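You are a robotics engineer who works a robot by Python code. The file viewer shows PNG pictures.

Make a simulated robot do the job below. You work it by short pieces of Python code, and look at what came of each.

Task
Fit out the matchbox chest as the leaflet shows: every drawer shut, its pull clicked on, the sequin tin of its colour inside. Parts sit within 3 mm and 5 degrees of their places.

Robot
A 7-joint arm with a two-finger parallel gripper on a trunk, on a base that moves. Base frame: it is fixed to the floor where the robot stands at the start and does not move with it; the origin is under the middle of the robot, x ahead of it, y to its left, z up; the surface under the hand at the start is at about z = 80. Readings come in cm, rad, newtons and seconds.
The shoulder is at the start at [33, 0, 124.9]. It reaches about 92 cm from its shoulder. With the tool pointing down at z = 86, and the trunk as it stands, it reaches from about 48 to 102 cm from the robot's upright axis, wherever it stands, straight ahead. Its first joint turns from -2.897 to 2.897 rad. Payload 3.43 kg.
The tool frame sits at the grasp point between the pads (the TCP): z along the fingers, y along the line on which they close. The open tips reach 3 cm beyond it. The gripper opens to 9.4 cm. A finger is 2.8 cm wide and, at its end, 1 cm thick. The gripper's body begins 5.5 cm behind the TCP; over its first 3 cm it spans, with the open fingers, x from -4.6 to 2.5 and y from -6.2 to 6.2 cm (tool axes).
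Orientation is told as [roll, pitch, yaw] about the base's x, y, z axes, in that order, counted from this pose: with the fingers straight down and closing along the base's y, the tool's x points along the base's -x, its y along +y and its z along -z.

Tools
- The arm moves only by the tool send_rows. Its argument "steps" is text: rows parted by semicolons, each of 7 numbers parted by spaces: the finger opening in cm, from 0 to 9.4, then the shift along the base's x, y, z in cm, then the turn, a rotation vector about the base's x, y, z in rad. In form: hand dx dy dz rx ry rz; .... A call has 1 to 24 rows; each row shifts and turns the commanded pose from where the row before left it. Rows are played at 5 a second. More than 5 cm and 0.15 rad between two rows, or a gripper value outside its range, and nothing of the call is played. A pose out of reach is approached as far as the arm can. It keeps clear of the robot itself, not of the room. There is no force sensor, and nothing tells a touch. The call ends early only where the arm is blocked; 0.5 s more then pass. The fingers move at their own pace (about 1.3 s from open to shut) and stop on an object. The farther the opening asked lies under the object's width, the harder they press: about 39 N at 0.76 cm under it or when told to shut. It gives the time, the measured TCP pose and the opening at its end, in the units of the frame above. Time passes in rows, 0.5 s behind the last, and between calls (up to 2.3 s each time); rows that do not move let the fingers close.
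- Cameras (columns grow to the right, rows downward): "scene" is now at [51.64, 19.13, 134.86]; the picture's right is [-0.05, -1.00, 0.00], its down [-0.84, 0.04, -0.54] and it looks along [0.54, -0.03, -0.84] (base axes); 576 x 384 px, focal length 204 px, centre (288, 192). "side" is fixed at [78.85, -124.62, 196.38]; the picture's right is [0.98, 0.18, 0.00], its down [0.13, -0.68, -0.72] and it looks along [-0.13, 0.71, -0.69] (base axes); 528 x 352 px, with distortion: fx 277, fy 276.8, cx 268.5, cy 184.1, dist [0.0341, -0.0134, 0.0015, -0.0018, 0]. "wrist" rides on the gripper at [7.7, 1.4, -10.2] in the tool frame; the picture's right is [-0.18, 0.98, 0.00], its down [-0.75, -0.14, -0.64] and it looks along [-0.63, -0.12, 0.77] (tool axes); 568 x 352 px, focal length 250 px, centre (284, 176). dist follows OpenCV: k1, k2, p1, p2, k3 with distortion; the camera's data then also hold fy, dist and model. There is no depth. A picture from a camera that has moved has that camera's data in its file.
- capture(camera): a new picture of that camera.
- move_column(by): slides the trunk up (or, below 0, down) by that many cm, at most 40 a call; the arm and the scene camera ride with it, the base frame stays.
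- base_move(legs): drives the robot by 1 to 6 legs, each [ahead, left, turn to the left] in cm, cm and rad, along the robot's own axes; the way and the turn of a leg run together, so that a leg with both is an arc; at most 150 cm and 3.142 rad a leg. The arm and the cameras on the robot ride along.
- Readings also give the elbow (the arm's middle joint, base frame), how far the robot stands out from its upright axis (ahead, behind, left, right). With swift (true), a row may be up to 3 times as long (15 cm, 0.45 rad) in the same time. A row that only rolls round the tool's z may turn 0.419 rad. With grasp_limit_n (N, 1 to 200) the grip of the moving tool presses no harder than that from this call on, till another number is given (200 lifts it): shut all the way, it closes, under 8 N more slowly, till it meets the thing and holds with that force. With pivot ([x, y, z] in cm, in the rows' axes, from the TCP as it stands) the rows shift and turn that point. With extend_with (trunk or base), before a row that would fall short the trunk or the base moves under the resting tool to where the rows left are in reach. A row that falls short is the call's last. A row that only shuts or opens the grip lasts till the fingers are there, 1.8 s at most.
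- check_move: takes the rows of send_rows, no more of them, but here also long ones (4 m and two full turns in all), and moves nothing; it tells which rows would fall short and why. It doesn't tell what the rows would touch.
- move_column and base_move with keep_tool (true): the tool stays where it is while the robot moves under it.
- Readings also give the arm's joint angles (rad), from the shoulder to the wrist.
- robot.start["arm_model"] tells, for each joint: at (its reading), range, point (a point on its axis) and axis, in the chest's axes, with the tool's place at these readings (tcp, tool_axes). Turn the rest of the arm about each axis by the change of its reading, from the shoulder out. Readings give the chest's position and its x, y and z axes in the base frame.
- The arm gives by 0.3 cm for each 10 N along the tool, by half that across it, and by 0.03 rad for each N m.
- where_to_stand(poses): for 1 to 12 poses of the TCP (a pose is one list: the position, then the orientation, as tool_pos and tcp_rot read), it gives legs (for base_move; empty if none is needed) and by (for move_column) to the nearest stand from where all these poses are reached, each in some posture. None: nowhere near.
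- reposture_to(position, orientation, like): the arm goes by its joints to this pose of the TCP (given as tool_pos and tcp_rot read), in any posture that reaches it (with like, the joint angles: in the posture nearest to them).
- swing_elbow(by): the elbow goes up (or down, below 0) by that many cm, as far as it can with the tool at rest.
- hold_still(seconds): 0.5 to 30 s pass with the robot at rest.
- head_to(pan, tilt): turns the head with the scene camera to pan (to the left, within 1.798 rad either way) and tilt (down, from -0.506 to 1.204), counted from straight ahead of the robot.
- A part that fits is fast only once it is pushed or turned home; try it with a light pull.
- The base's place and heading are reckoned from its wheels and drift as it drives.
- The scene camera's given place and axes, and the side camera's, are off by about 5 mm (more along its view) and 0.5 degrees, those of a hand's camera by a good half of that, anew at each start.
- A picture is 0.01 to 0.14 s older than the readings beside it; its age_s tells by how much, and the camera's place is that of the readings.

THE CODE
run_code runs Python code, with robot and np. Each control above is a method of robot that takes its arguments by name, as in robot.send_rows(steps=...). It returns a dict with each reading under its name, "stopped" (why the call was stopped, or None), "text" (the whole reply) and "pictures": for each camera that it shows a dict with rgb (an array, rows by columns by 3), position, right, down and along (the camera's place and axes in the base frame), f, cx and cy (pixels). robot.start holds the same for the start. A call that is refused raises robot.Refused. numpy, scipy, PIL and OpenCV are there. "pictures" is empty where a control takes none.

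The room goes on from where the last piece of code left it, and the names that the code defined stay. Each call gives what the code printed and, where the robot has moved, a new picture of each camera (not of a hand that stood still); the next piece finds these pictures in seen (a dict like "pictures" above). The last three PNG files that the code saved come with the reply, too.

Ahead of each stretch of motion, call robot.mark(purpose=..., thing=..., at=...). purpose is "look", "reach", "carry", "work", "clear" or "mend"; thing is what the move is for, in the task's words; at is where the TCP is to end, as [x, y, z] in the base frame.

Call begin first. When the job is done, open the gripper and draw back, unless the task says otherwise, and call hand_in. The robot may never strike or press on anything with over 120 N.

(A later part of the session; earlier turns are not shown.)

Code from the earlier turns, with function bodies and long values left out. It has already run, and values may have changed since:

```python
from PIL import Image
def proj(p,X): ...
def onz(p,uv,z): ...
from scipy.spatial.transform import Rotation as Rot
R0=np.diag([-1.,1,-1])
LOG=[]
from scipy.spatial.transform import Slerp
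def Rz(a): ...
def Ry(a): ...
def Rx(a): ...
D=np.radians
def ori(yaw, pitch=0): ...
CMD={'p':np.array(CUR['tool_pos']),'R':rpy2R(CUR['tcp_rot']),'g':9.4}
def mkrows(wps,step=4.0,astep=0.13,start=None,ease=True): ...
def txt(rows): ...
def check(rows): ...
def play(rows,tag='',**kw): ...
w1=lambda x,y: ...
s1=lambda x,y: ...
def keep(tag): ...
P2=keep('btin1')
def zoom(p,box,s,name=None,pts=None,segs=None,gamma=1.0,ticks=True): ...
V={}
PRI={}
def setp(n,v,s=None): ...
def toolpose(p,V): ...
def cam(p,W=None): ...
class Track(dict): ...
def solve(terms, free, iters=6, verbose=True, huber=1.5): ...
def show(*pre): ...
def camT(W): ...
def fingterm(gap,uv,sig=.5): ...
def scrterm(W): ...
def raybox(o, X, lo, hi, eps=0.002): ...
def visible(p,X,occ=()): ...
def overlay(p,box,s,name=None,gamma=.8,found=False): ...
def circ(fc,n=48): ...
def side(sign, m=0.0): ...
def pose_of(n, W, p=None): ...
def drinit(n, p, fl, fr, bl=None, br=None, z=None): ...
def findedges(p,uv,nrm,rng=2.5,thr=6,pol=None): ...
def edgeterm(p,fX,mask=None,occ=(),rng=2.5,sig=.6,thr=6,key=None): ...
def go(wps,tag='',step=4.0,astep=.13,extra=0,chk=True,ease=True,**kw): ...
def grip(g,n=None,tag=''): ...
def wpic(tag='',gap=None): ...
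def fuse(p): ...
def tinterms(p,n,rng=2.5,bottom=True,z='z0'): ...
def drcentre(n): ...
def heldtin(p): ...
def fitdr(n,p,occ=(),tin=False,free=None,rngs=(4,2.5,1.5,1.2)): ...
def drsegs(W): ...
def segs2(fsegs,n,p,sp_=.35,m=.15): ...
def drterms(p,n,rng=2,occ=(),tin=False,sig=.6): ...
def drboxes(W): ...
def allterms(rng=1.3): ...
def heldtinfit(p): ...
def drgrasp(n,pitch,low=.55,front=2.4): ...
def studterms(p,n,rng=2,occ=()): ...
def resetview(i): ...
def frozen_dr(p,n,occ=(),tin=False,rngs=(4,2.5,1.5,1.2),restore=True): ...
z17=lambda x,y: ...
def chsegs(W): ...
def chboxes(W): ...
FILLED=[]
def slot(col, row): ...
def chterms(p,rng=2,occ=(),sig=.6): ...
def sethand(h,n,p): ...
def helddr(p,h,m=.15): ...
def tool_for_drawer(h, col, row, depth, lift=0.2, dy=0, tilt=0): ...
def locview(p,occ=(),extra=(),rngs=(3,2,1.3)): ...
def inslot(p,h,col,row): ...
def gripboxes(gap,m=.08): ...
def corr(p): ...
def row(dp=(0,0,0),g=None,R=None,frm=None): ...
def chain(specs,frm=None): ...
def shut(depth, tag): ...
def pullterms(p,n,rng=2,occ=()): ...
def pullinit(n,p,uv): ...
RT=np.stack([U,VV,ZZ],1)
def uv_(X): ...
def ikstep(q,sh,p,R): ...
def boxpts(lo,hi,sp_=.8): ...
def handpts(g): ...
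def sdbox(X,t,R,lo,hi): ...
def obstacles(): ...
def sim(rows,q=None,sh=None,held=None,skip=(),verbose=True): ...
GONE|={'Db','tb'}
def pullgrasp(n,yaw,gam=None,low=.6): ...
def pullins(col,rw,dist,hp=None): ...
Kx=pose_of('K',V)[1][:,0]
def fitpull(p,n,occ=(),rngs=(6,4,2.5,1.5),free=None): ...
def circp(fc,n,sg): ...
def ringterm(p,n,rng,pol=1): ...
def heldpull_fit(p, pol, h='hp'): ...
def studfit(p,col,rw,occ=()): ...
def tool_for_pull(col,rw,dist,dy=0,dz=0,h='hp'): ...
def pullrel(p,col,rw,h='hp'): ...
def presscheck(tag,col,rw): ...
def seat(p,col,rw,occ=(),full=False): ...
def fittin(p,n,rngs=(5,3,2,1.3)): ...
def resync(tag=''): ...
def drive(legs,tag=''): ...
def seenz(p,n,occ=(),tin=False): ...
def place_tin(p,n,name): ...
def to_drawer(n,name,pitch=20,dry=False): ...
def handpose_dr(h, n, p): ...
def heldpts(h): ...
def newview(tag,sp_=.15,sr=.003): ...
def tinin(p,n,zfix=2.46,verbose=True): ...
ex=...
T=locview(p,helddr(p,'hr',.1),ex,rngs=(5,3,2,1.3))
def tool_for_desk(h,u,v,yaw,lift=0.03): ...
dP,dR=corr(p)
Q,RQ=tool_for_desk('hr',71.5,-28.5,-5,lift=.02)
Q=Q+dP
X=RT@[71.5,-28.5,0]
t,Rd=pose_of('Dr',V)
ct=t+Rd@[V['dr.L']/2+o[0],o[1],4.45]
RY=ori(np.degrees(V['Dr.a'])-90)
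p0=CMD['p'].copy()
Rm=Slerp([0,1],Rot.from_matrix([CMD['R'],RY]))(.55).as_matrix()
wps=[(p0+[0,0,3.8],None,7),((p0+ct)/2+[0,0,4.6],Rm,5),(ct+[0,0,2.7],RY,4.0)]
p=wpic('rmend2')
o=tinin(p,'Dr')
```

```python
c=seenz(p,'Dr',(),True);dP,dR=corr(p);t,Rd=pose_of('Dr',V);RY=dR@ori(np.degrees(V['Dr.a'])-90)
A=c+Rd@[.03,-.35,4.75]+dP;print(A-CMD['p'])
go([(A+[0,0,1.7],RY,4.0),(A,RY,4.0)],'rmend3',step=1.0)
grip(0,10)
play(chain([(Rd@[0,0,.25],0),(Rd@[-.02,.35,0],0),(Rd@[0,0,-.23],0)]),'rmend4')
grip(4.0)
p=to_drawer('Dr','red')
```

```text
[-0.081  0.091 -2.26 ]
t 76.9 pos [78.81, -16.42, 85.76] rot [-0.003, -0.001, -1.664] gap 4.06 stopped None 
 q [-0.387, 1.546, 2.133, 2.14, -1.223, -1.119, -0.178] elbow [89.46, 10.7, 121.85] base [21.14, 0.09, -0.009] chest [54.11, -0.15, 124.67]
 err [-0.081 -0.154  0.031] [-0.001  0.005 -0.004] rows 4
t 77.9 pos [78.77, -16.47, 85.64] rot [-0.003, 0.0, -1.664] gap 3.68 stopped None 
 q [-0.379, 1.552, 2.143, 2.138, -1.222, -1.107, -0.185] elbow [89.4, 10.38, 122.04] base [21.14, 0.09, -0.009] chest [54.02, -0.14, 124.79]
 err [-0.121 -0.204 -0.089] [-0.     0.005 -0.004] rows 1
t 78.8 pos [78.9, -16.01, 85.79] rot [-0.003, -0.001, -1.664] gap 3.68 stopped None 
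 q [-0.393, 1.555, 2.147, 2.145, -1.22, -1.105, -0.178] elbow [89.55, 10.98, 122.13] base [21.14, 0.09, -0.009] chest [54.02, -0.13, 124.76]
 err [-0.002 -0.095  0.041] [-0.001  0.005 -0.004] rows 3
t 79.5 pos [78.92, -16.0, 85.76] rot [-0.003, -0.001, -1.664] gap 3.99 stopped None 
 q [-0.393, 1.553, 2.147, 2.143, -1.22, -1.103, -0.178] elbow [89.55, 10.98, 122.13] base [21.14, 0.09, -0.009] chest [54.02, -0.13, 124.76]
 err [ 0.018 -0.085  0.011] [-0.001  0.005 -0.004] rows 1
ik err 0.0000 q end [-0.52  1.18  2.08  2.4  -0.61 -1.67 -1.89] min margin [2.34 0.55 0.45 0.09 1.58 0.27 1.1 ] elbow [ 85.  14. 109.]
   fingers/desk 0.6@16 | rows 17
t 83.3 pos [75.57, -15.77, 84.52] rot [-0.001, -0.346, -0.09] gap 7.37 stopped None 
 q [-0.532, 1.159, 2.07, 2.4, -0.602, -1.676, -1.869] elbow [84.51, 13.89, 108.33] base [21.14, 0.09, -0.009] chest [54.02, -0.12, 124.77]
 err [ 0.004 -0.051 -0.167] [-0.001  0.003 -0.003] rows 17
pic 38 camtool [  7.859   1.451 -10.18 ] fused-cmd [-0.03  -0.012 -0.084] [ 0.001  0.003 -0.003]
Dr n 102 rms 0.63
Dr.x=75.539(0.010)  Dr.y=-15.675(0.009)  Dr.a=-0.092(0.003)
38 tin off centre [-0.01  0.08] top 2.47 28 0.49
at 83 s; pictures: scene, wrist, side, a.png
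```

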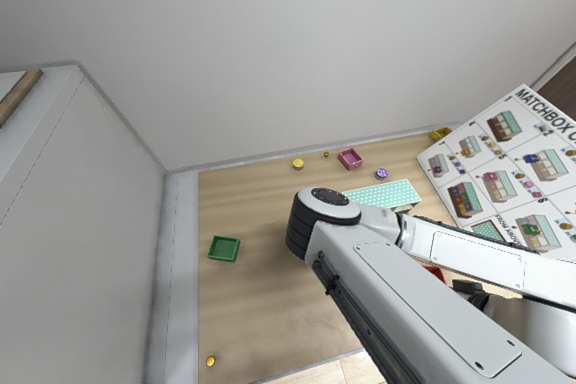

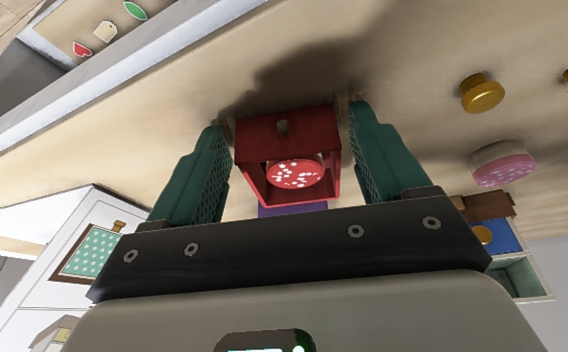

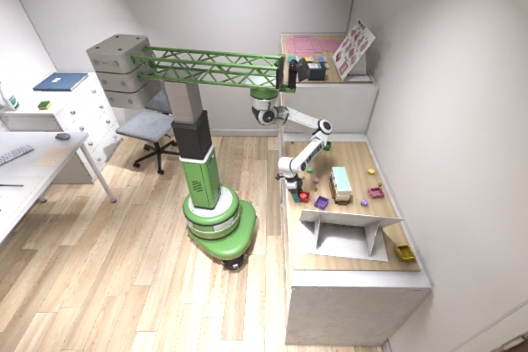

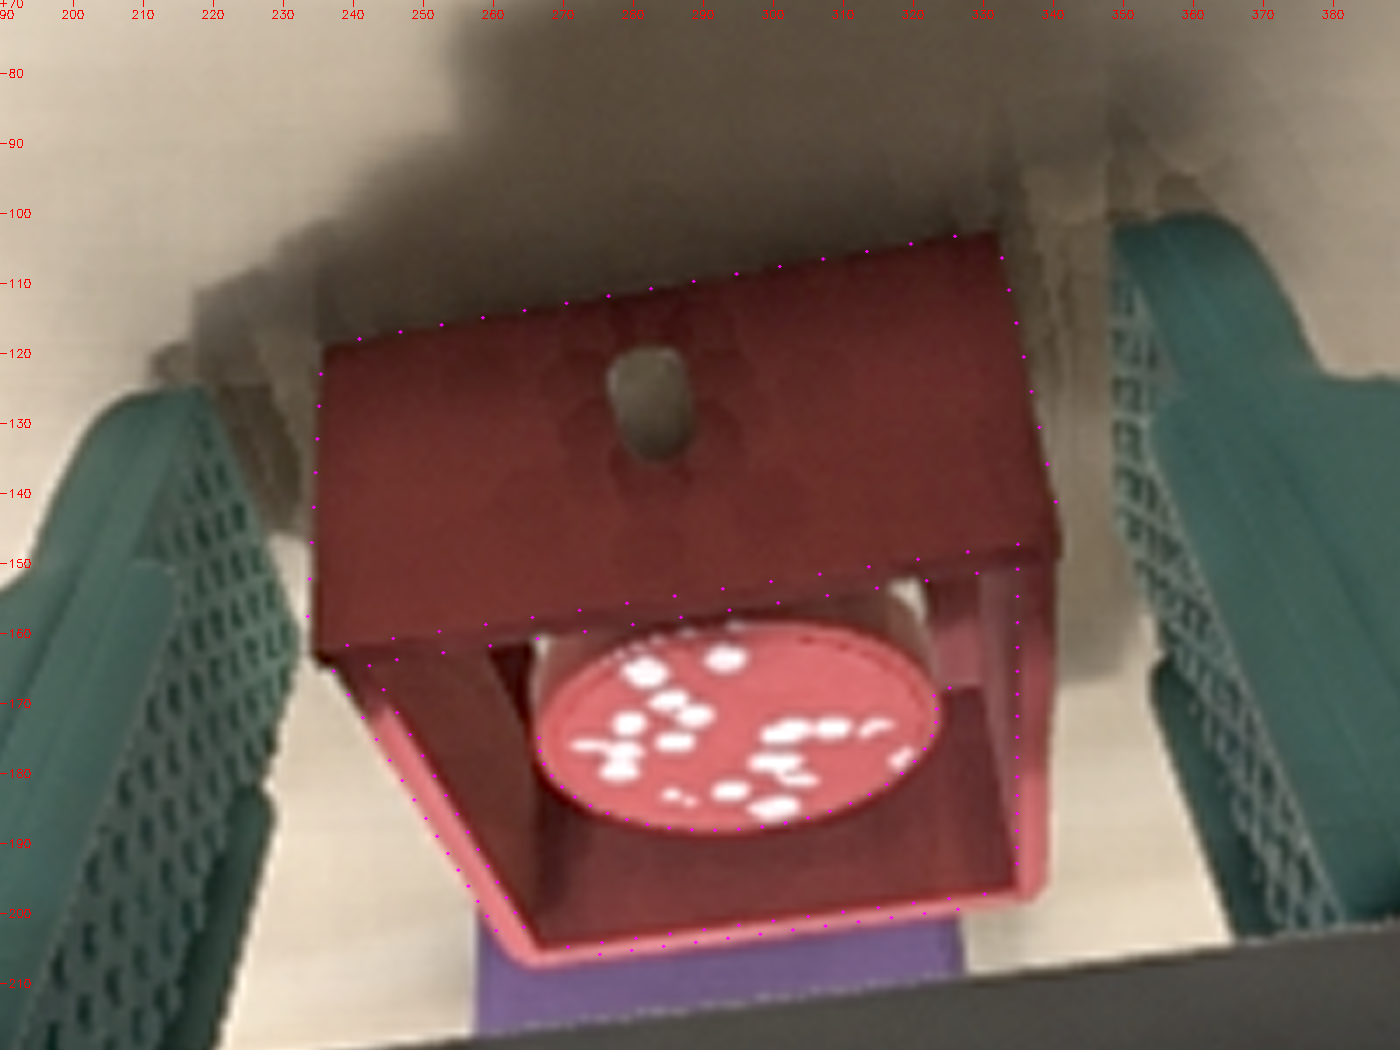

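```python
def chterms(p,rng=2,occ=(),sig=.6):
    cam(p);t,R=pose_of('K',V);B=chboxes(V)
    for (col,row_) in p.get('filled',FILLED):
        s=slot(col,row_);B+=[(s+[.03,-3.05,-.1],s+[6.5,3.05,3.4]),(s+[-1.8,-1.,.6],s+[0,1.,2.6]),(s+[-.1,-2.8,-.1],s+[0,2.8,.1])]
    return [edgeterm(p,segs2(chsegs,'K',p,sp_=.3,m=.2),occ=[(t,R,B)]+list(occ),rng=rng,key='K',sig=sig,thr=5)]
def marks(p,occ=()):
    ex=[]
    for k in list(V):
        n=k[:-2]
        if k.endswith('.x') and len(n)==2 and n not in GONE and n in GOOD:
            if n[0]=='D':ex.append(lambda r,n=n:drterms(p,n,r,occ,sig=1.2)[0])
    return ex
GOOD={'Dv'}
handpose_dr('hr','Dr',p)
grip(0,20);GONE.add('Dr')
P,R=tool_for_drawer('hr',0,0,-1.0);dP=np.array([.1,.13,.13])
robot.mark(purpose='carry',thing='red drawer',at=list(P))
G=CMD['p'].copy()
wps=[(G+[0,.3,3.2],None,0),(P+dP-4*Kx+[0,0,1.3],R,0),(P+dP,R,0)]
sim([dict(r,gap=5.8) for r in mkrows(wps,2.0,.08)],held=heldpts('hr'))
go(wps,'rdr5',step=2.0,astep=.08)
p=newview('rdr5',.12,.002)
fitdr('hr',p,(),True,rngs=(2,1.5,1.2));tinin(p,'hr')
T=locview(p,helddr(p,'hr',.1),marks(p),rngs=(4,2.5,1.5,1.3));inslot(p,'hr',0,0)
overlay(p,(130,90,440,240),5,'a.png',gamma=.7);None
```

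```text
hr.x=1.325(0.016)  hr.y=0.020(0.010)  hr.z=3.459(0.024)  hr.a=0.000(0.002)  hr.b=0.346(0.002)  hr.c=0.000(0.002)
t 84.9 pos [75.54, -15.74, 84.57] rot [-0.001, -0.346, -0.09] gap 5.76 stopped None 
 q [-0.534, 1.159, 2.07, 2.402, -0.604, -1.676, -1.869] elbow [84.55, 13.92, 108.38] base [21.14, 0.09, -0.009] chest [54.02, -0.13, 124.76]
 err [-0.026 -0.021 -0.117] [-0.001  0.003 -0.003] rows 1
ik err 0.0000 q end [-0.8   1.32  1.93  2.24 -0.81 -1.5  -1.71] min margin [2.06 0.84 0.53 0.1  2.05 0.26 1.11] elbow [ 81.  23. 114.]
   held/chest 0.9@9, held/PD 1.2@9, held/desk 1.6@0, held/plinth 2.0@9, fingers/desk 2.0@0, held/Dv 2.1@4, held/pull10 2.3@8, fingers/tp 2.4@9, fingers/Dv 2.4@9 | rows 10
t 87.3 pos [87.45, -8.38, 87.63] rot [-0.005, -0.35, 0.171] gap 5.74 stopped None 
 q [-0.799, 1.321, 1.929, 2.248, -0.801, -1.504, -1.719] elbow [81.3, 22.82, 114.32] base [21.14, 0.09, -0.009] chest [54.02, -0.12, 124.75]
 err [-0.057 -0.089 -0.107] [-0.004 -0.005 -0.002] rows 10
pic 39 camtool [  7.744   1.383 -10.211] fused-cmd [-0.056 -0.05  -0.038] [-0.003 -0.004 -0.001]
hr n 92 rms 0.45
hr.x=1.263(0.016)  hr.y=0.016(0.009)  hr.z=3.503(0.023)  hr.a=-0.000(0.002)  hr.b=0.347(0.002)  hr.c=-0.000(0.002)
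39 tin off centre [-0.09  0.07] top 2.47 28 0.78
loc n 159 rms 0.21
v39.x=-0.115(0.015)  v39.rx=0.000(0.001)  v39.y=-0.036(0.022)  v39.ry=-0.000(0.002)  v39.z=-0.046(0.018)  v39.rz=0.000(0.001)
back [-0.976  0.033  0.247]
front [-7.731  0.039  0.227]
ang (yaw,pitch,roll deg) [-0.05  -0.166 -0.218]
at 87 s; pictures: scene, wrist, side, a.png
```

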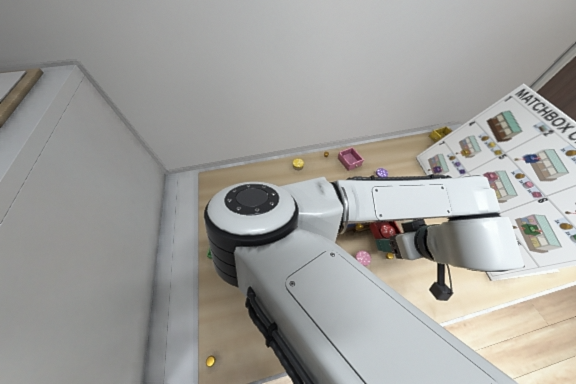

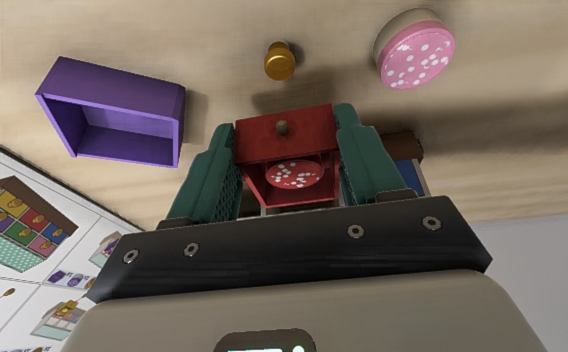

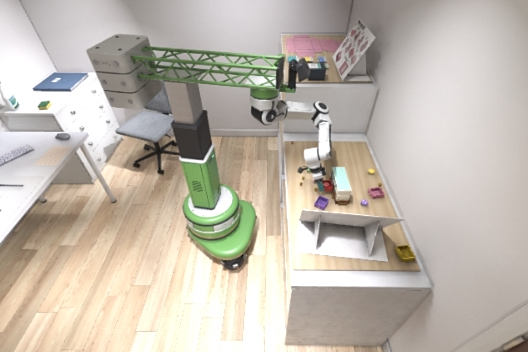

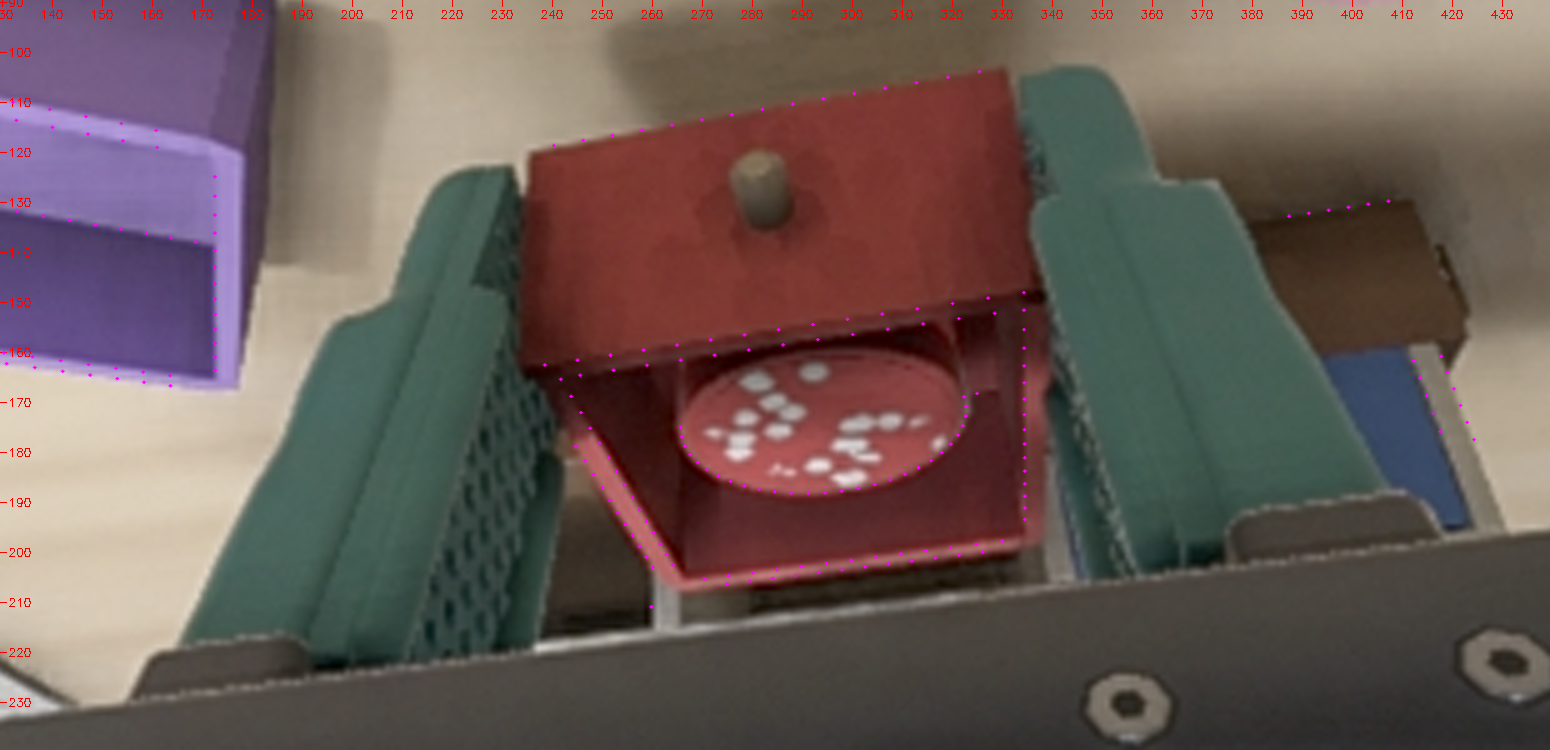

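```python
def lead(h):  # leading finger corner, in the drawer's frame
    Rh=R0@Rz(V[h+'.a'])@Ry(V[h+'.b'])@Rx(V[h+'.c']);return Rh.T@(np.array([-1.4,0,3])-[V[h+'.'+k] for k in'xyz'])
def insert(p,h,col,rw,name):
    dP,dR=corr(p);ld=lead(h);depth=min(4.05,V['dr.L']-ld[0]-.3);print('lead',ld,'depth',depth,'corr',dP)
    A,R=tool_for_drawer(h,col,rw,-.3);B,_=tool_for_drawer(h,col,rw,depth,lift=.12)
    go([(A+dP,dR@R,0),(B+dP,dR@R,0)],name+'in',step=.8)
    p=newview(name+'in',.12,.002);locview(p,helddr(p,h,.25),marks(p));inslot(p,h,col,rw)
    t,Rk=pose_of('K',V);d=(Rk.T@(pose_of(h,V,p)[0]-t))[0]+V['dr.L'];assert abs(d-depth)<.3,d
    zoom(p,(200,80,380,220),5,'b.png',gamma=.7)
    back=ld[0]+.45;fw=.45+V['dr.L']-d;Kx=Rk[:,0];dz=np.array([0,0,min(0,1.5-ld[2])])
    robot.mark(purpose='work',thing=name+' drawer',at=list(CMD['p']+Kx*(fw-back)))
    play(chain([((0,0,0),6.5),(-Kx*back*.3,6.5),(-Kx*back*.45+dz,6.5),(-Kx*back*.25,6.5),((0,0,0),3.3)]+[(Kx*fw*w,3.3) for w in(.13,.18,.21,.2,.15,.08,.05)]),name+'shut')
    FILLED.append((col,rw));p=newview(name+'shut',.12,.002);locview(p,(),marks(p));so=studfit(p,col,rw);overlay(p,(200,80,400,220),7,'a.png',gamma=.7);return p,so
p,so=insert(p,'hr',0,0,'red')
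```

```text
lead [ 2.333 -0.016  1.378] depth 4.05 corr [0.172 0.086 0.083]
t 89.5 pos [91.86, -7.91, 87.82] rot [0.001, -0.331, 0.17] gap 6.14 stopped None 
 q [-0.794, 1.351, 1.885, 2.112, -0.883, -1.428, -1.6] elbow [81.9, 22.99, 115.13] base [21.14, 0.09, -0.009] chest [54.04, 0.03, 124.61]
 err [-0.619 -0.425  0.19 ] [-0.005  0.012 -0.002] rows 8
pic 40 camtool [  7.847   1.415 -10.171] fused-cmd [-0.663 -0.35   0.185] [-0.003  0.012 -0.001]
loc n 22 rms 1.33
v40.x=0.026(0.029)  v40.rx=0.002(0.001)  v40.y=0.073(0.019)  v40.ry=0.000(0.002)  v40.z=0.038(0.025)  v40.rz=0.000(0.002)
back [ 3.497 -0.092  0.315]
front [-3.258 -0.094  0.427]
ang (yaw,pitch,roll deg) [0.016 0.951 0.23 ]
Traceback (most recent call last):
  File "code57", line 15, in <module>
    p,so=insert(p,'hr',0,0,'red')
         ~~~~~~^^^^^^^^^^^^^^^^^^
  File "code57", line 9, in insert
    t,Rk=pose_of('K',V);d=(Rk.T@(pose_of(h,V,p)[0]-t))[0]+V['dr.L'];assert abs(d-depth)<.3,d
                                                                           ^^^^^^^^^^^^^^^
AssertionError: 3.4975671083940596
at 90 s; pictures: scene, wrist, side
```

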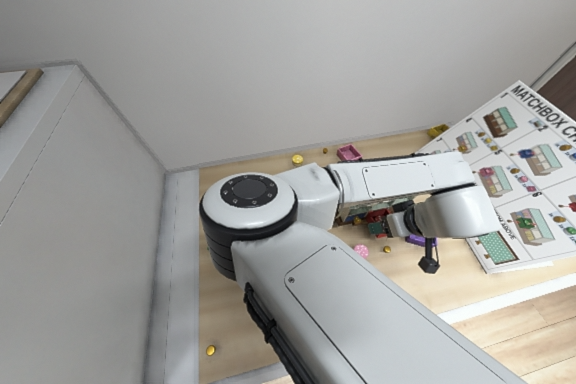

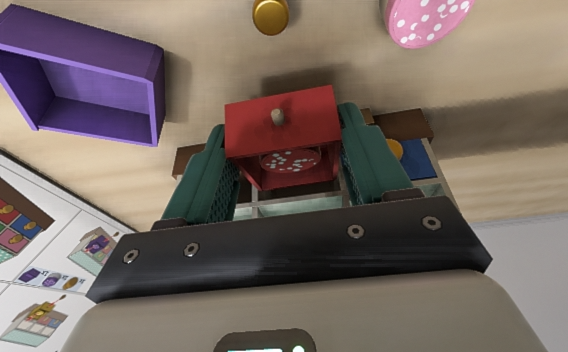

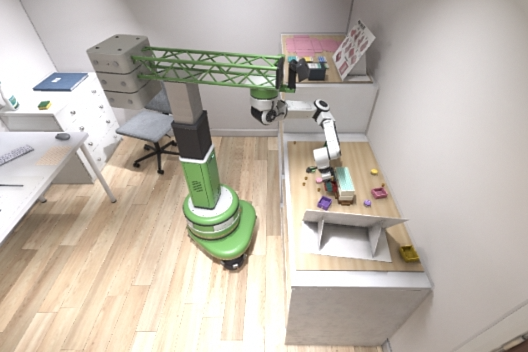

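```python
P5=keep('jam');p=LOG[40]
zoom(p,(160,60,460,230),5.3,'a.png',gamma=.65)
Image.fromarray(np.hstack([zoom(P2['side'],(270,125,440,285),4.6),zoom(P5['side'],(270,125,440,285),4.6)])).save('b.png')
Image.fromarray(np.vstack([zoom(LOG[39],(225,160,365,225),11,gamma=.55),zoom(LOG[18],(225,160,365,225),11,gamma=.55)])).save('c.png')
```

```text
{'scene': 41, 'wrist': 42, 'side': 43}
at 90 s; pictures: a.png, b.png, c.png
```

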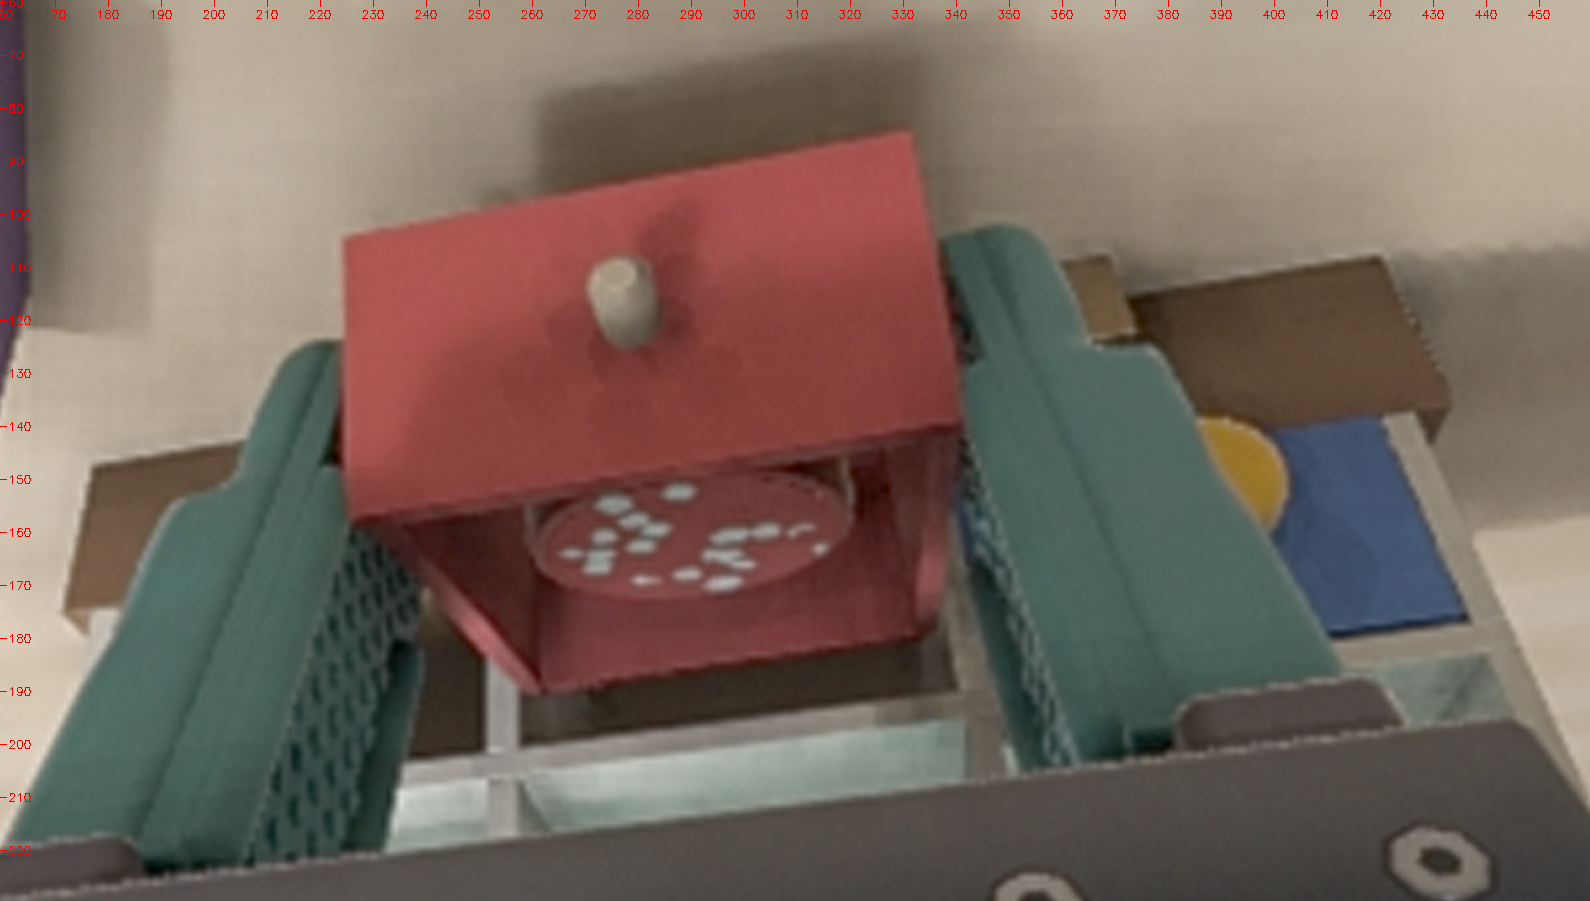

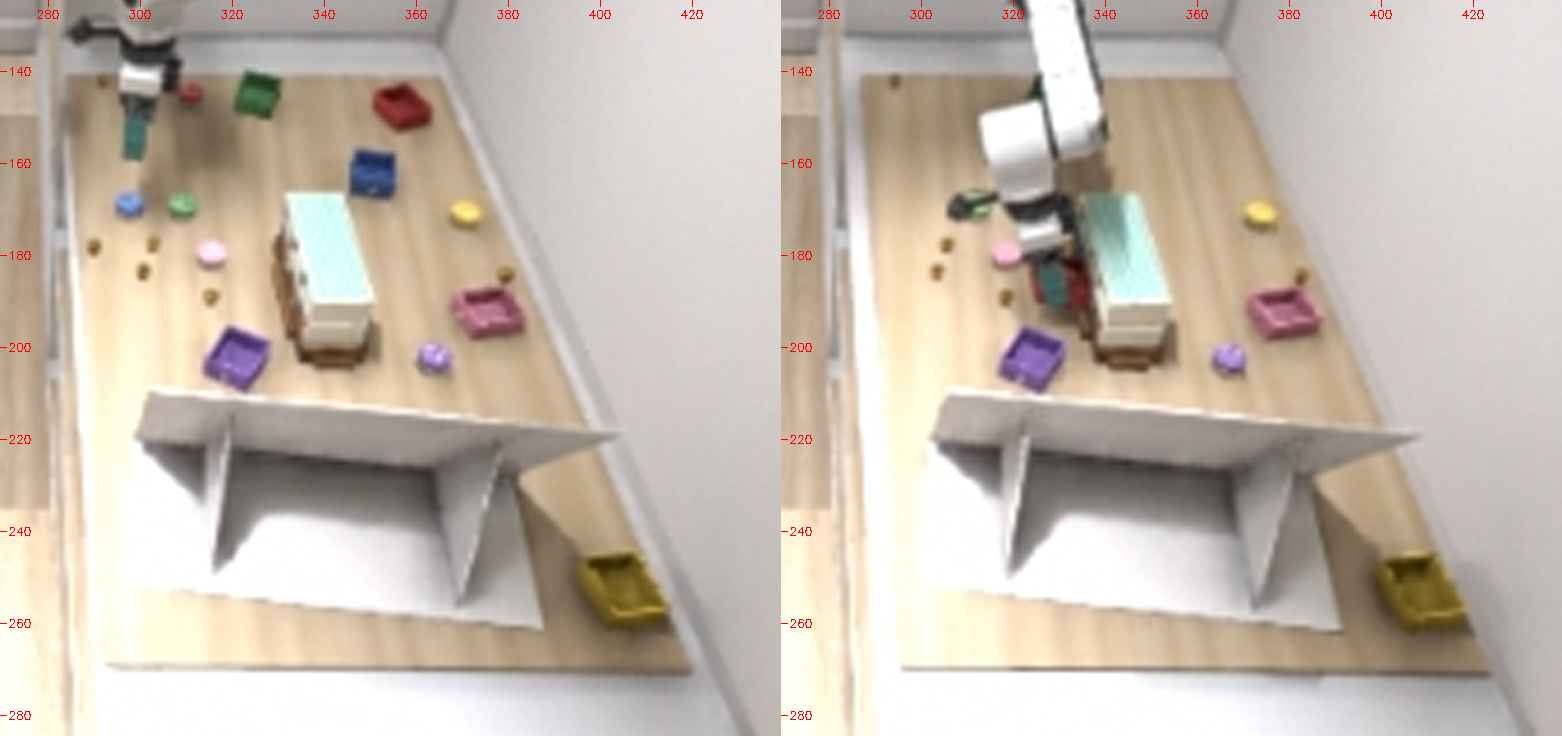

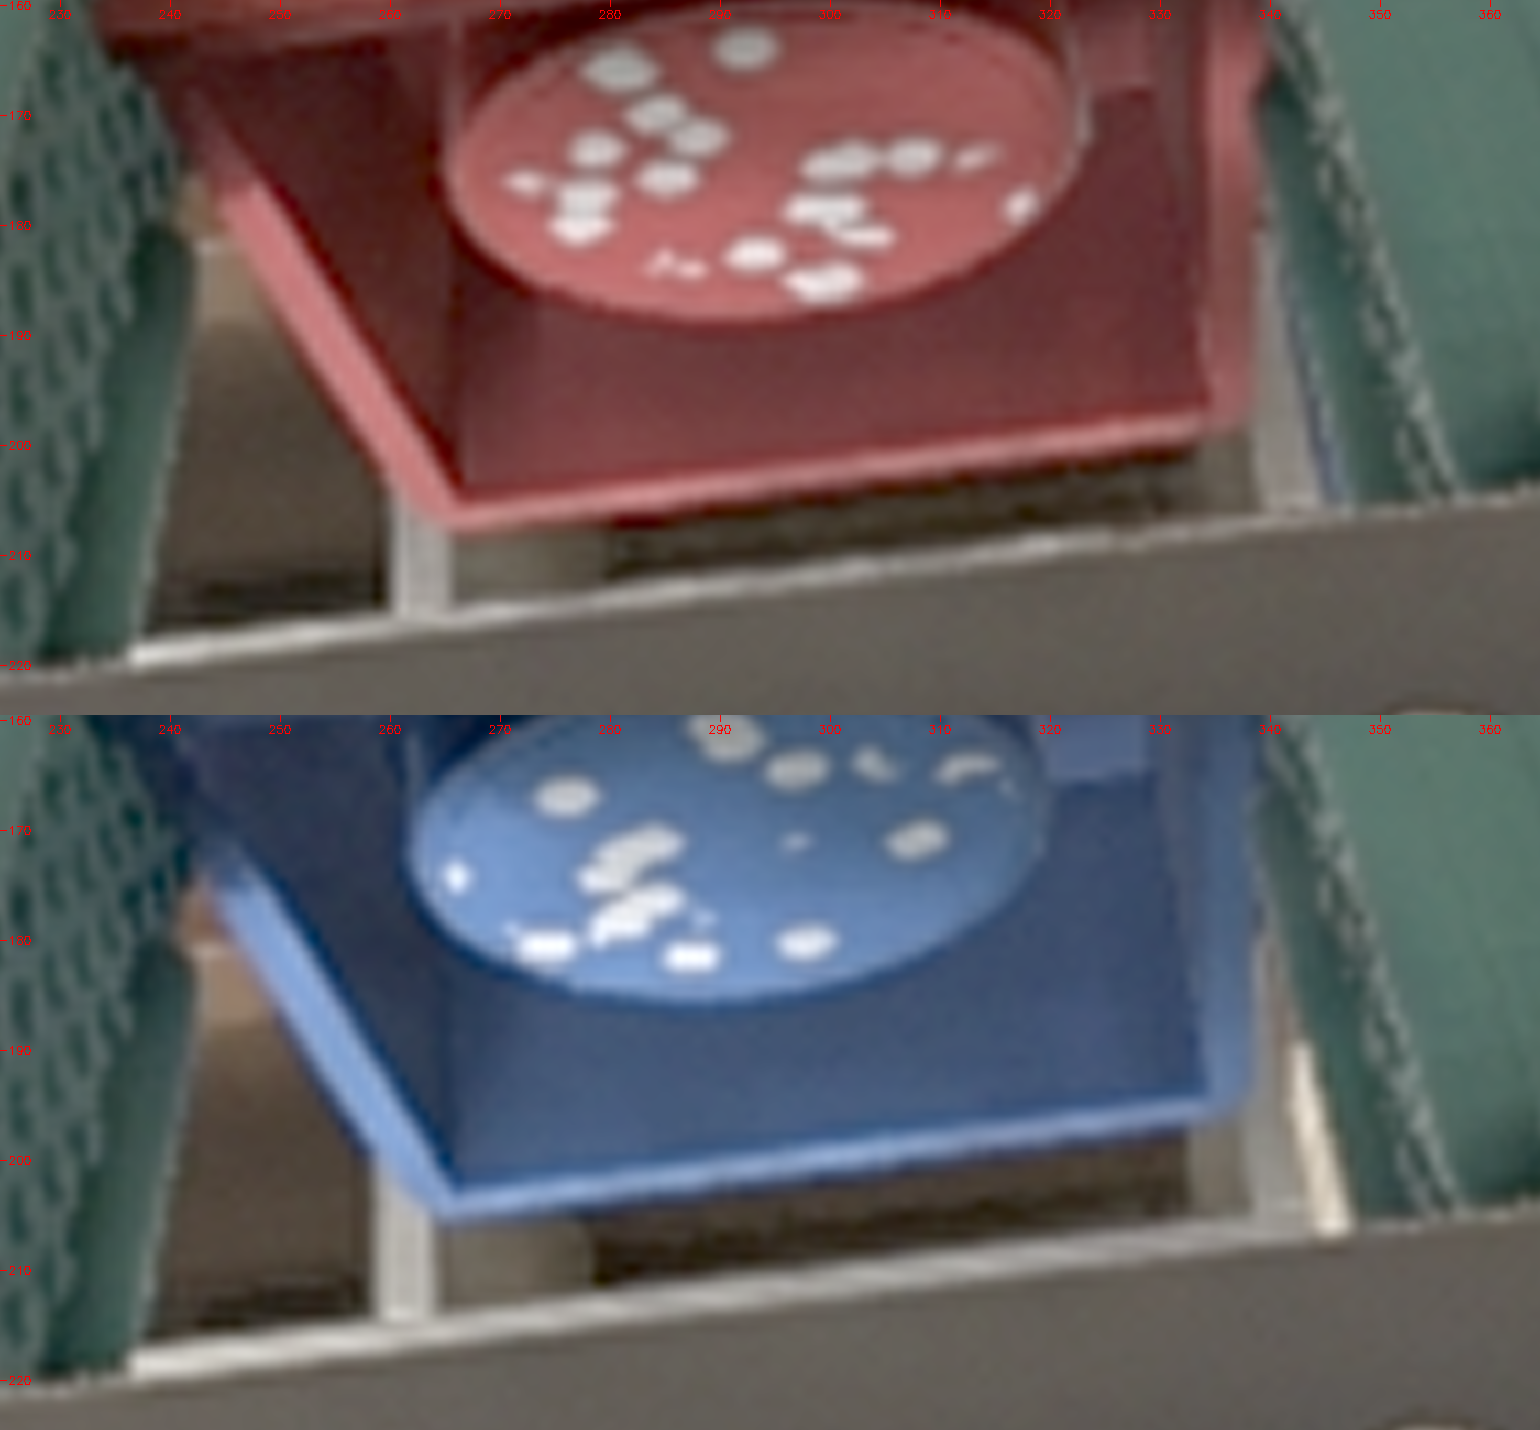

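```python
VOLD=dict(V);resetview(40)
# board shift from the side camera
for nm,a,b in[('BR',(420,270.5),(423.7,270.5)),('FR',(293,269.2),(296,269.4)),('BL',(365.3,141.3),(368.1,141.3)),('yellow tin',(371,170.8),(374,170.8))]:
    print(nm,uv_(onz(P5['side'],b,81)-onz(P2['side'],a,81)),uv_(onz(P5['side'],b,81)))
def ptterm(p,fX,uv,sig=.7):
    uv=np.array(uv,float);return lambda W:(proj(cam(p,W),fX(W))-uv).ravel()/sig
def loc(n,p,pts):
    def f(W):
        t,R=pose_of(n,W,p);return t+np.array(pts)@R.T
    return f
z40=lambda x,y:np.array([x,y])/5.3+[160,60]-.5
pw=V['k.pw'];hb=V['k.hb'];pp=V['k.p'];h=(pp-V['k.tw'])/2;sh_=V['k.rp']-V['k.ts']
T=[ptterm(p,loc('K',p,[[0,pw,0],[0,-pw,0],[0,-pw,hb],[0,pp+h,hb+sh_],[0,-h,hb+sh_],[0,h,hb+sh_]]),[z40(1382,256),z40(93,467),z40(64,612),z40(1472,624),z40(519,748),z40(957,692)])]
solve(T,['K.'],iters=6,huber=9);show('K.')
for k in'xyzabc':PRI['hr.'+k]=(V['hr.'+k],3)
w=V['dr.W']/2;L=V['dr.L'];Hf=V['dr.Hf'];H=V['dr.H']
T=[ptterm(p,loc('hr',p,[[0,w,0],[0,-w,0],[0,-w,Hf],[0,w,Hf],[L,-w+.2,H],[L,w-.2,H]]),[z40(911,130),z40(344,240),z40(350,520),z40(958,425),z40(530,695),z40(935,632)])]
solve(T,['hr.'],iters=8,huber=9);show('hr.');fitdr('hr',p,(),True,rngs=(1.5,1.2))
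for rng in(2.5,1.5,1.2):solve(chterms(p,rng,helddr(p,'hr',.2)),['K.'],iters=3)
show('K.');print('shift',uv_([V['K.x']-VOLD['K.x'],V['K.y']-VOLD['K.y'],0]),np.degrees(V['K.a']-VOLD['K.a']))
inslot(p,'hr',0,0);tinin(p,'hr');overlay(p,(160,60,460,230),5.3,'a.png',gamma=.65);None
```

```text
BR [1.654 0.034 0.   ] [125.493 -71.848  81.   ]
FR [ 1.355 -0.081  0.   ] [ 68.074 -72.305  81.   ]
BL [1.982 0.017 0.   ] [125.376  28.012  81.   ]
yellow tin [1.877 0.022 0.   ] [121.23   -3.882  81.   ]
n 12 rms 0.38 med 0.25
K.x=96.881(0.033)  K.y=-6.919(0.025)  K.a=0.168(0.004)
n 12 rms 1.61 med 0.92
hr.x=2.641(0.036)  hr.y=-0.029(0.020)  hr.z=2.643(0.062)  hr.a=0.009(0.008)  hr.b=0.535(0.007)  hr.c=0.003(0.009)
hr n 92 rms 0.57
hr.x=2.690(0.013)  hr.y=-0.006(0.010)  hr.z=2.588(0.022)  hr.a=-0.012(0.004)  hr.b=0.537(0.002)  hr.c=-0.021(0.006)
n 69 rms 0.78 med 0.31
n 67 rms 0.34 med 0.27
n 67 rms 0.34 med 0.27
K.x=96.864(0.011)  K.y=-6.930(0.011)  K.a=0.168(0.002)
shift [ 1.89  -0.164  0.   ] -0.20478927958918838
back [-0.219 -0.095 -0.592]
front [-6.832 -0.054  0.79 ]
ang (yaw,pitch,roll deg) [-0.359 11.8   -0.829]
40 tin off centre [-0.03  0.03] top 2.48 28 0.56
at 90 s; pictures: a.png
```

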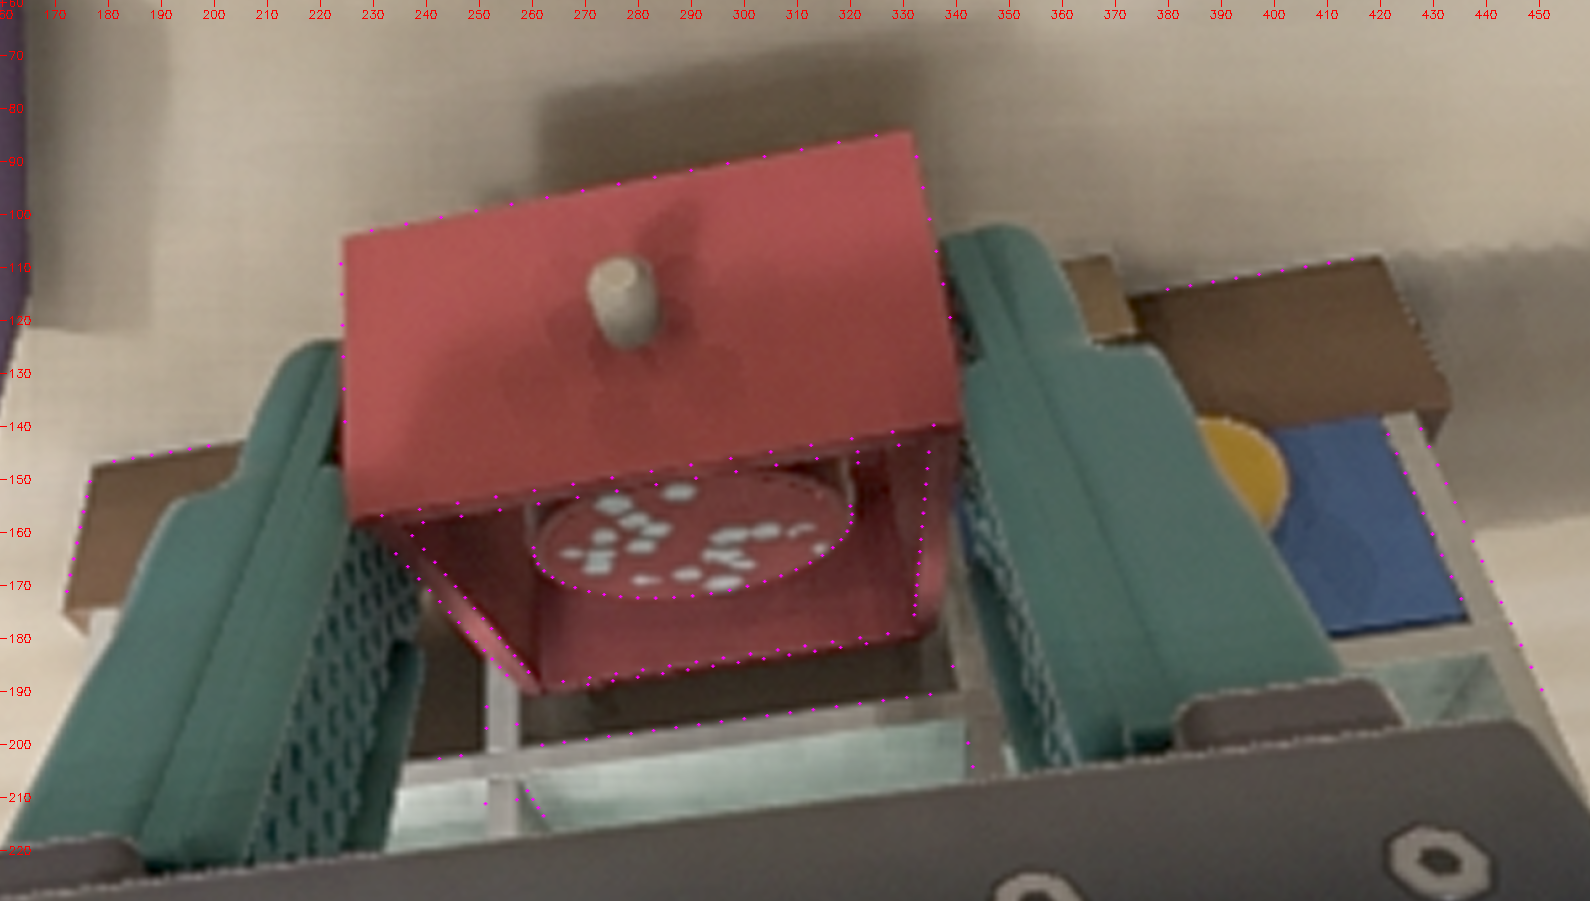

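```python
VNEW=dict(V);V.update(VOLD)
p39=LOG[39];dP,dR=corr(p39);A,R=tool_for_drawer('hr',0,0,-.3);B,_=tool_for_drawer('hr',0,0,4.05,lift=.12)
rows=mkrows([(A+dP,dR@R,0),(B+dP,dR@R,0)],.8,start=dict(p=p39['cmd'][0],R=p39['cmd'][1],g=0));Rk=pose_of('K',V)[1]
for r in rows:print(Rk.T@(r['p']-p39['cmd'][0]),r['dr'])
inslot(p39,'hr',0,0)
# the slot and the drawer's back drawn into the picture before the push
def wire(p,h,col,rw,box,s):
    t,R=pose_of('K',V);hh=(V['k.p']-V['k.tw'])/2;sh_=V['k.rp']-V['k.ts'];c=cam(p)
    a=proj(c,t+(slot(col,rw)+np.array([[0,hh,0],[0,-hh,0],[0,-hh,sh_],[0,hh,sh_]]))@R.T)
    td,Rd=pose_of(h,V,p);w=V['dr.W']/2-.2;b=proj(c,td+np.array([[V['dr.L'],w,0],[V['dr.L'],-w,0],[V['dr.L'],-w,V['dr.H']],[V['dr.L'],w,V['dr.H']]])@Rd.T)
    fl=proj(c,t+(slot(col,rw)+np.array([[0,9,0],[0,-9,0]]))@R.T)
    return zoom(p,box,s,segs=[(a[i],a[(i+1)%4]) for i in range(4)]+[(fl[0],fl[1])],pts=b,gamma=.55)
Image.fromarray(wire(p39,'hr',0,0,(225,150,425,225),8)).save('a.png')
Image.fromarray(wire(LOG[18],'hb',1,0,(155,150,355,225),8)).save('b.png')
V.update(VNEW)
Image.fromarray(np.hstack([zoom(LOG[35],(150,70,200,175),10,gamma=.6),zoom(LOG[18],(70,90,125,195),10,gamma=.6)])).save('c.png')
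```

```text
[ 0.427 -0.036 -0.018] [0.002 0.002 0.001]
[ 1.14  -0.077 -0.039] [0.001 0.001 0.   ]
[ 1.853 -0.104 -0.058] [0. 0. 0.]
[ 2.567 -0.118 -0.076] [0. 0. 0.]
[ 3.282 -0.118 -0.09 ] [0. 0. 0.]
[ 3.998 -0.104 -0.101] [0. 0. 0.]
[ 4.714 -0.072 -0.106] [0. 0. 0.]
[ 5.037 -0.053 -0.107] [0. 0. 0.]
back [-0.976  0.033  0.247]
front [-7.731  0.039  0.227]
ang (yaw,pitch,roll deg) [-0.05  -0.166 -0.218]
at 90 s; pictures: a.png, b.png, c.png
```

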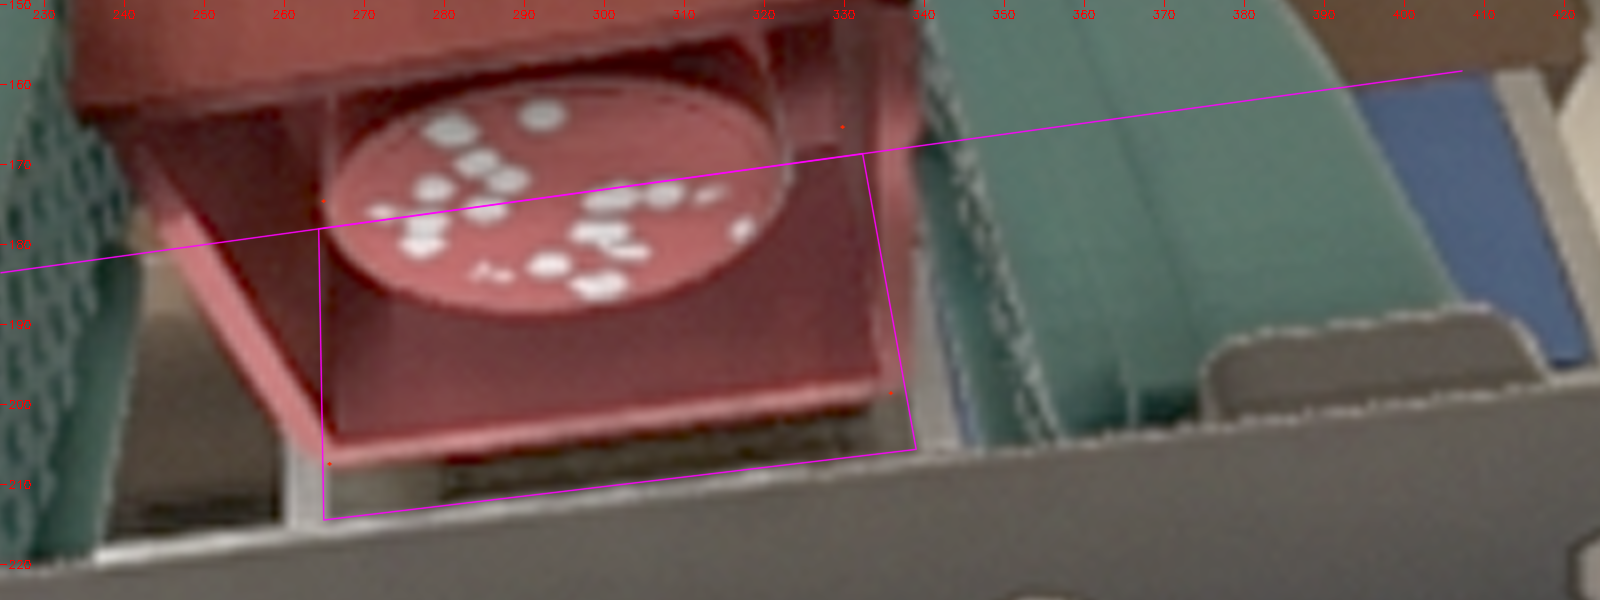

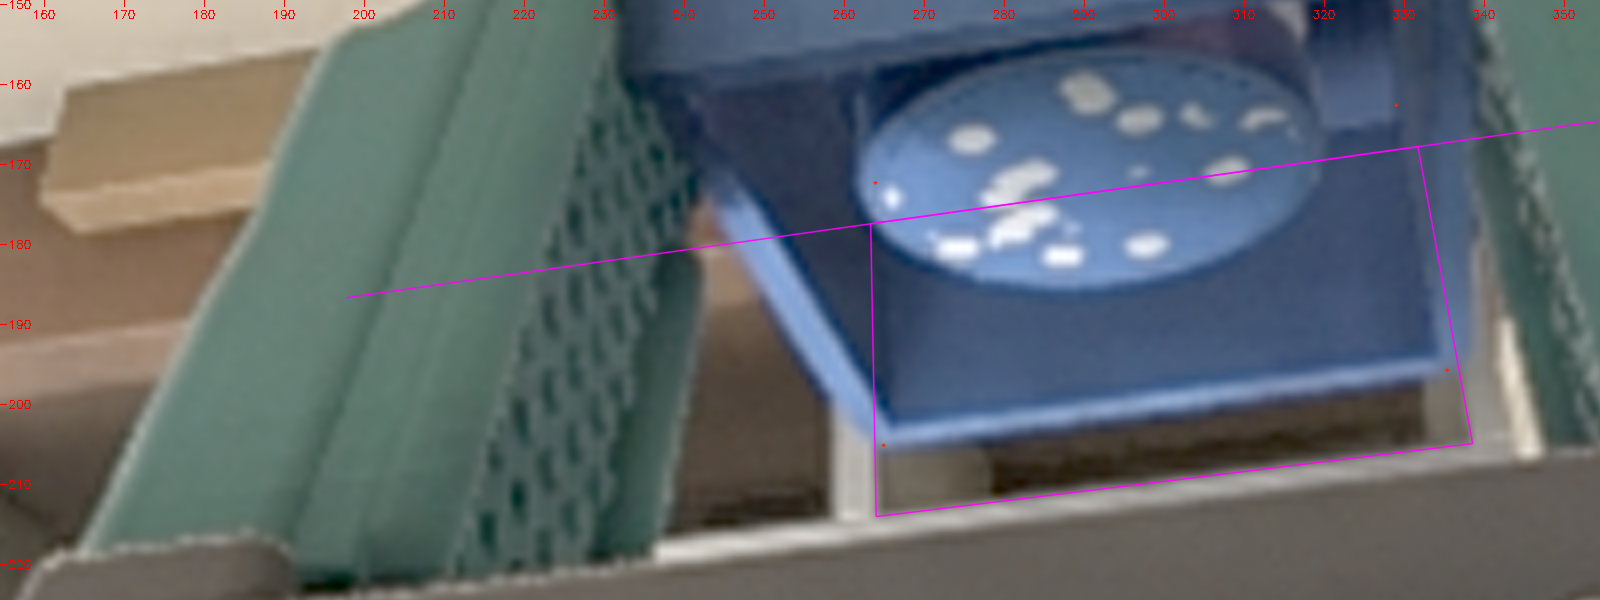

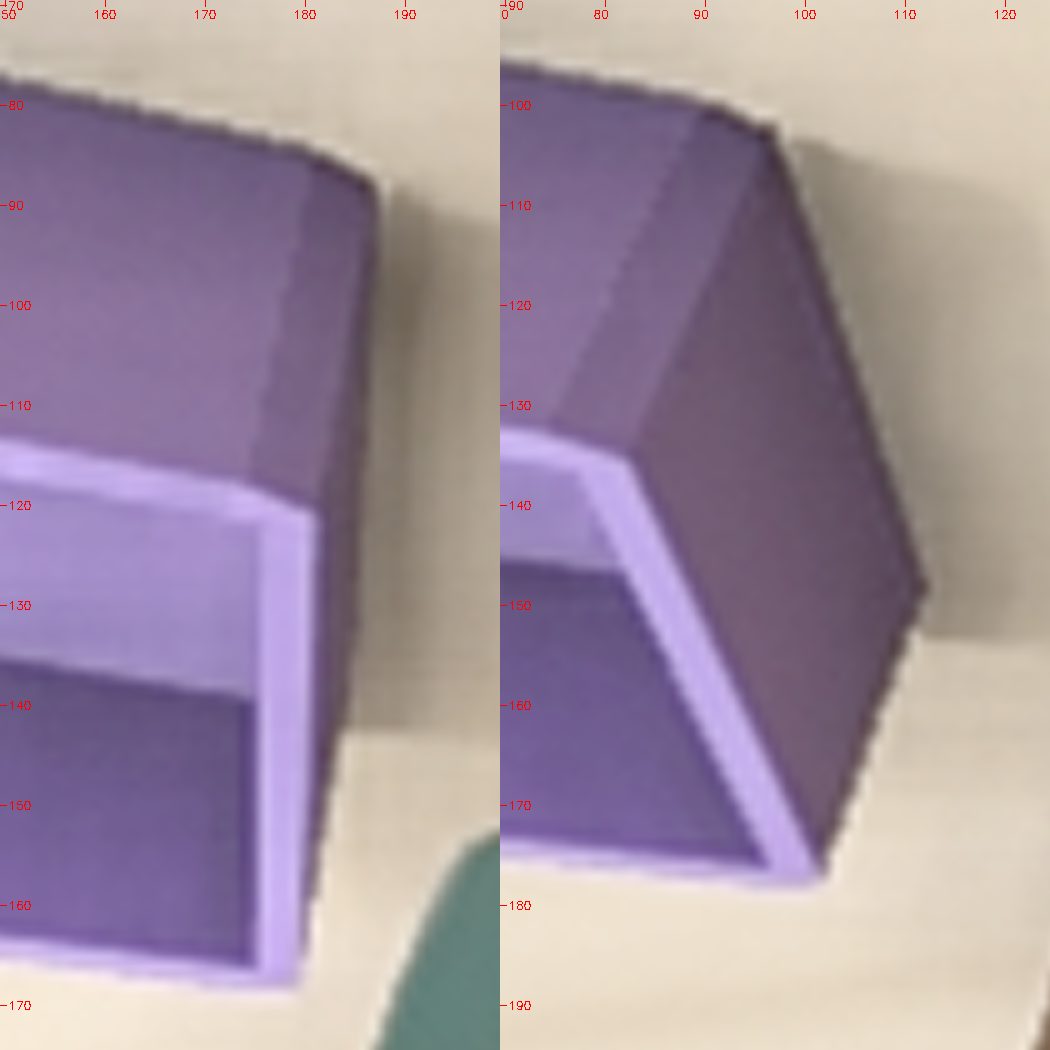

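```python
Rk=pose_of('K',V)[1];Kx=Rk[:,0]
robot.mark(purpose='mend',thing='red drawer, stuck at the mouth of its slot',at=list(CMD['p']-1.8*Kx))
play(chain([(Rk@[-.3,0,.05],0),(Rk@[-.4,0,.05],0),(Rk@[-.45,0,.05],0),(Rk@[-.4,0,.05],0),(Rk@[-.25,0,0],0)]),'jam2')
p=newview('jam2',.06,.002);zoom(p,(160,60,460,230),5.3,'a.png',gamma=.65);None
```

```text
t 90.9 pos [90.61, -7.9, 87.79] rot [0.0, -0.344, 0.171] gap 6.14 stopped None 
 q [-0.799, 1.346, 1.906, 2.154, -0.85, -1.442, -1.642] elbow [81.41, 22.95, 115.69] base [21.14, 0.09, -0.009] chest [54.17, -0.09, 124.76]
 err [-0.094 -0.114 -0.04 ] [-0.004 -0.001 -0.001] rows 5
pic 44 camtool [ 7.789  1.532 -9.971] fused-cmd [-0.051 -0.014 -0.081] [-0.003  0.001  0.   ]
at 91 s; pictures: scene, wrist, side, a.png
```

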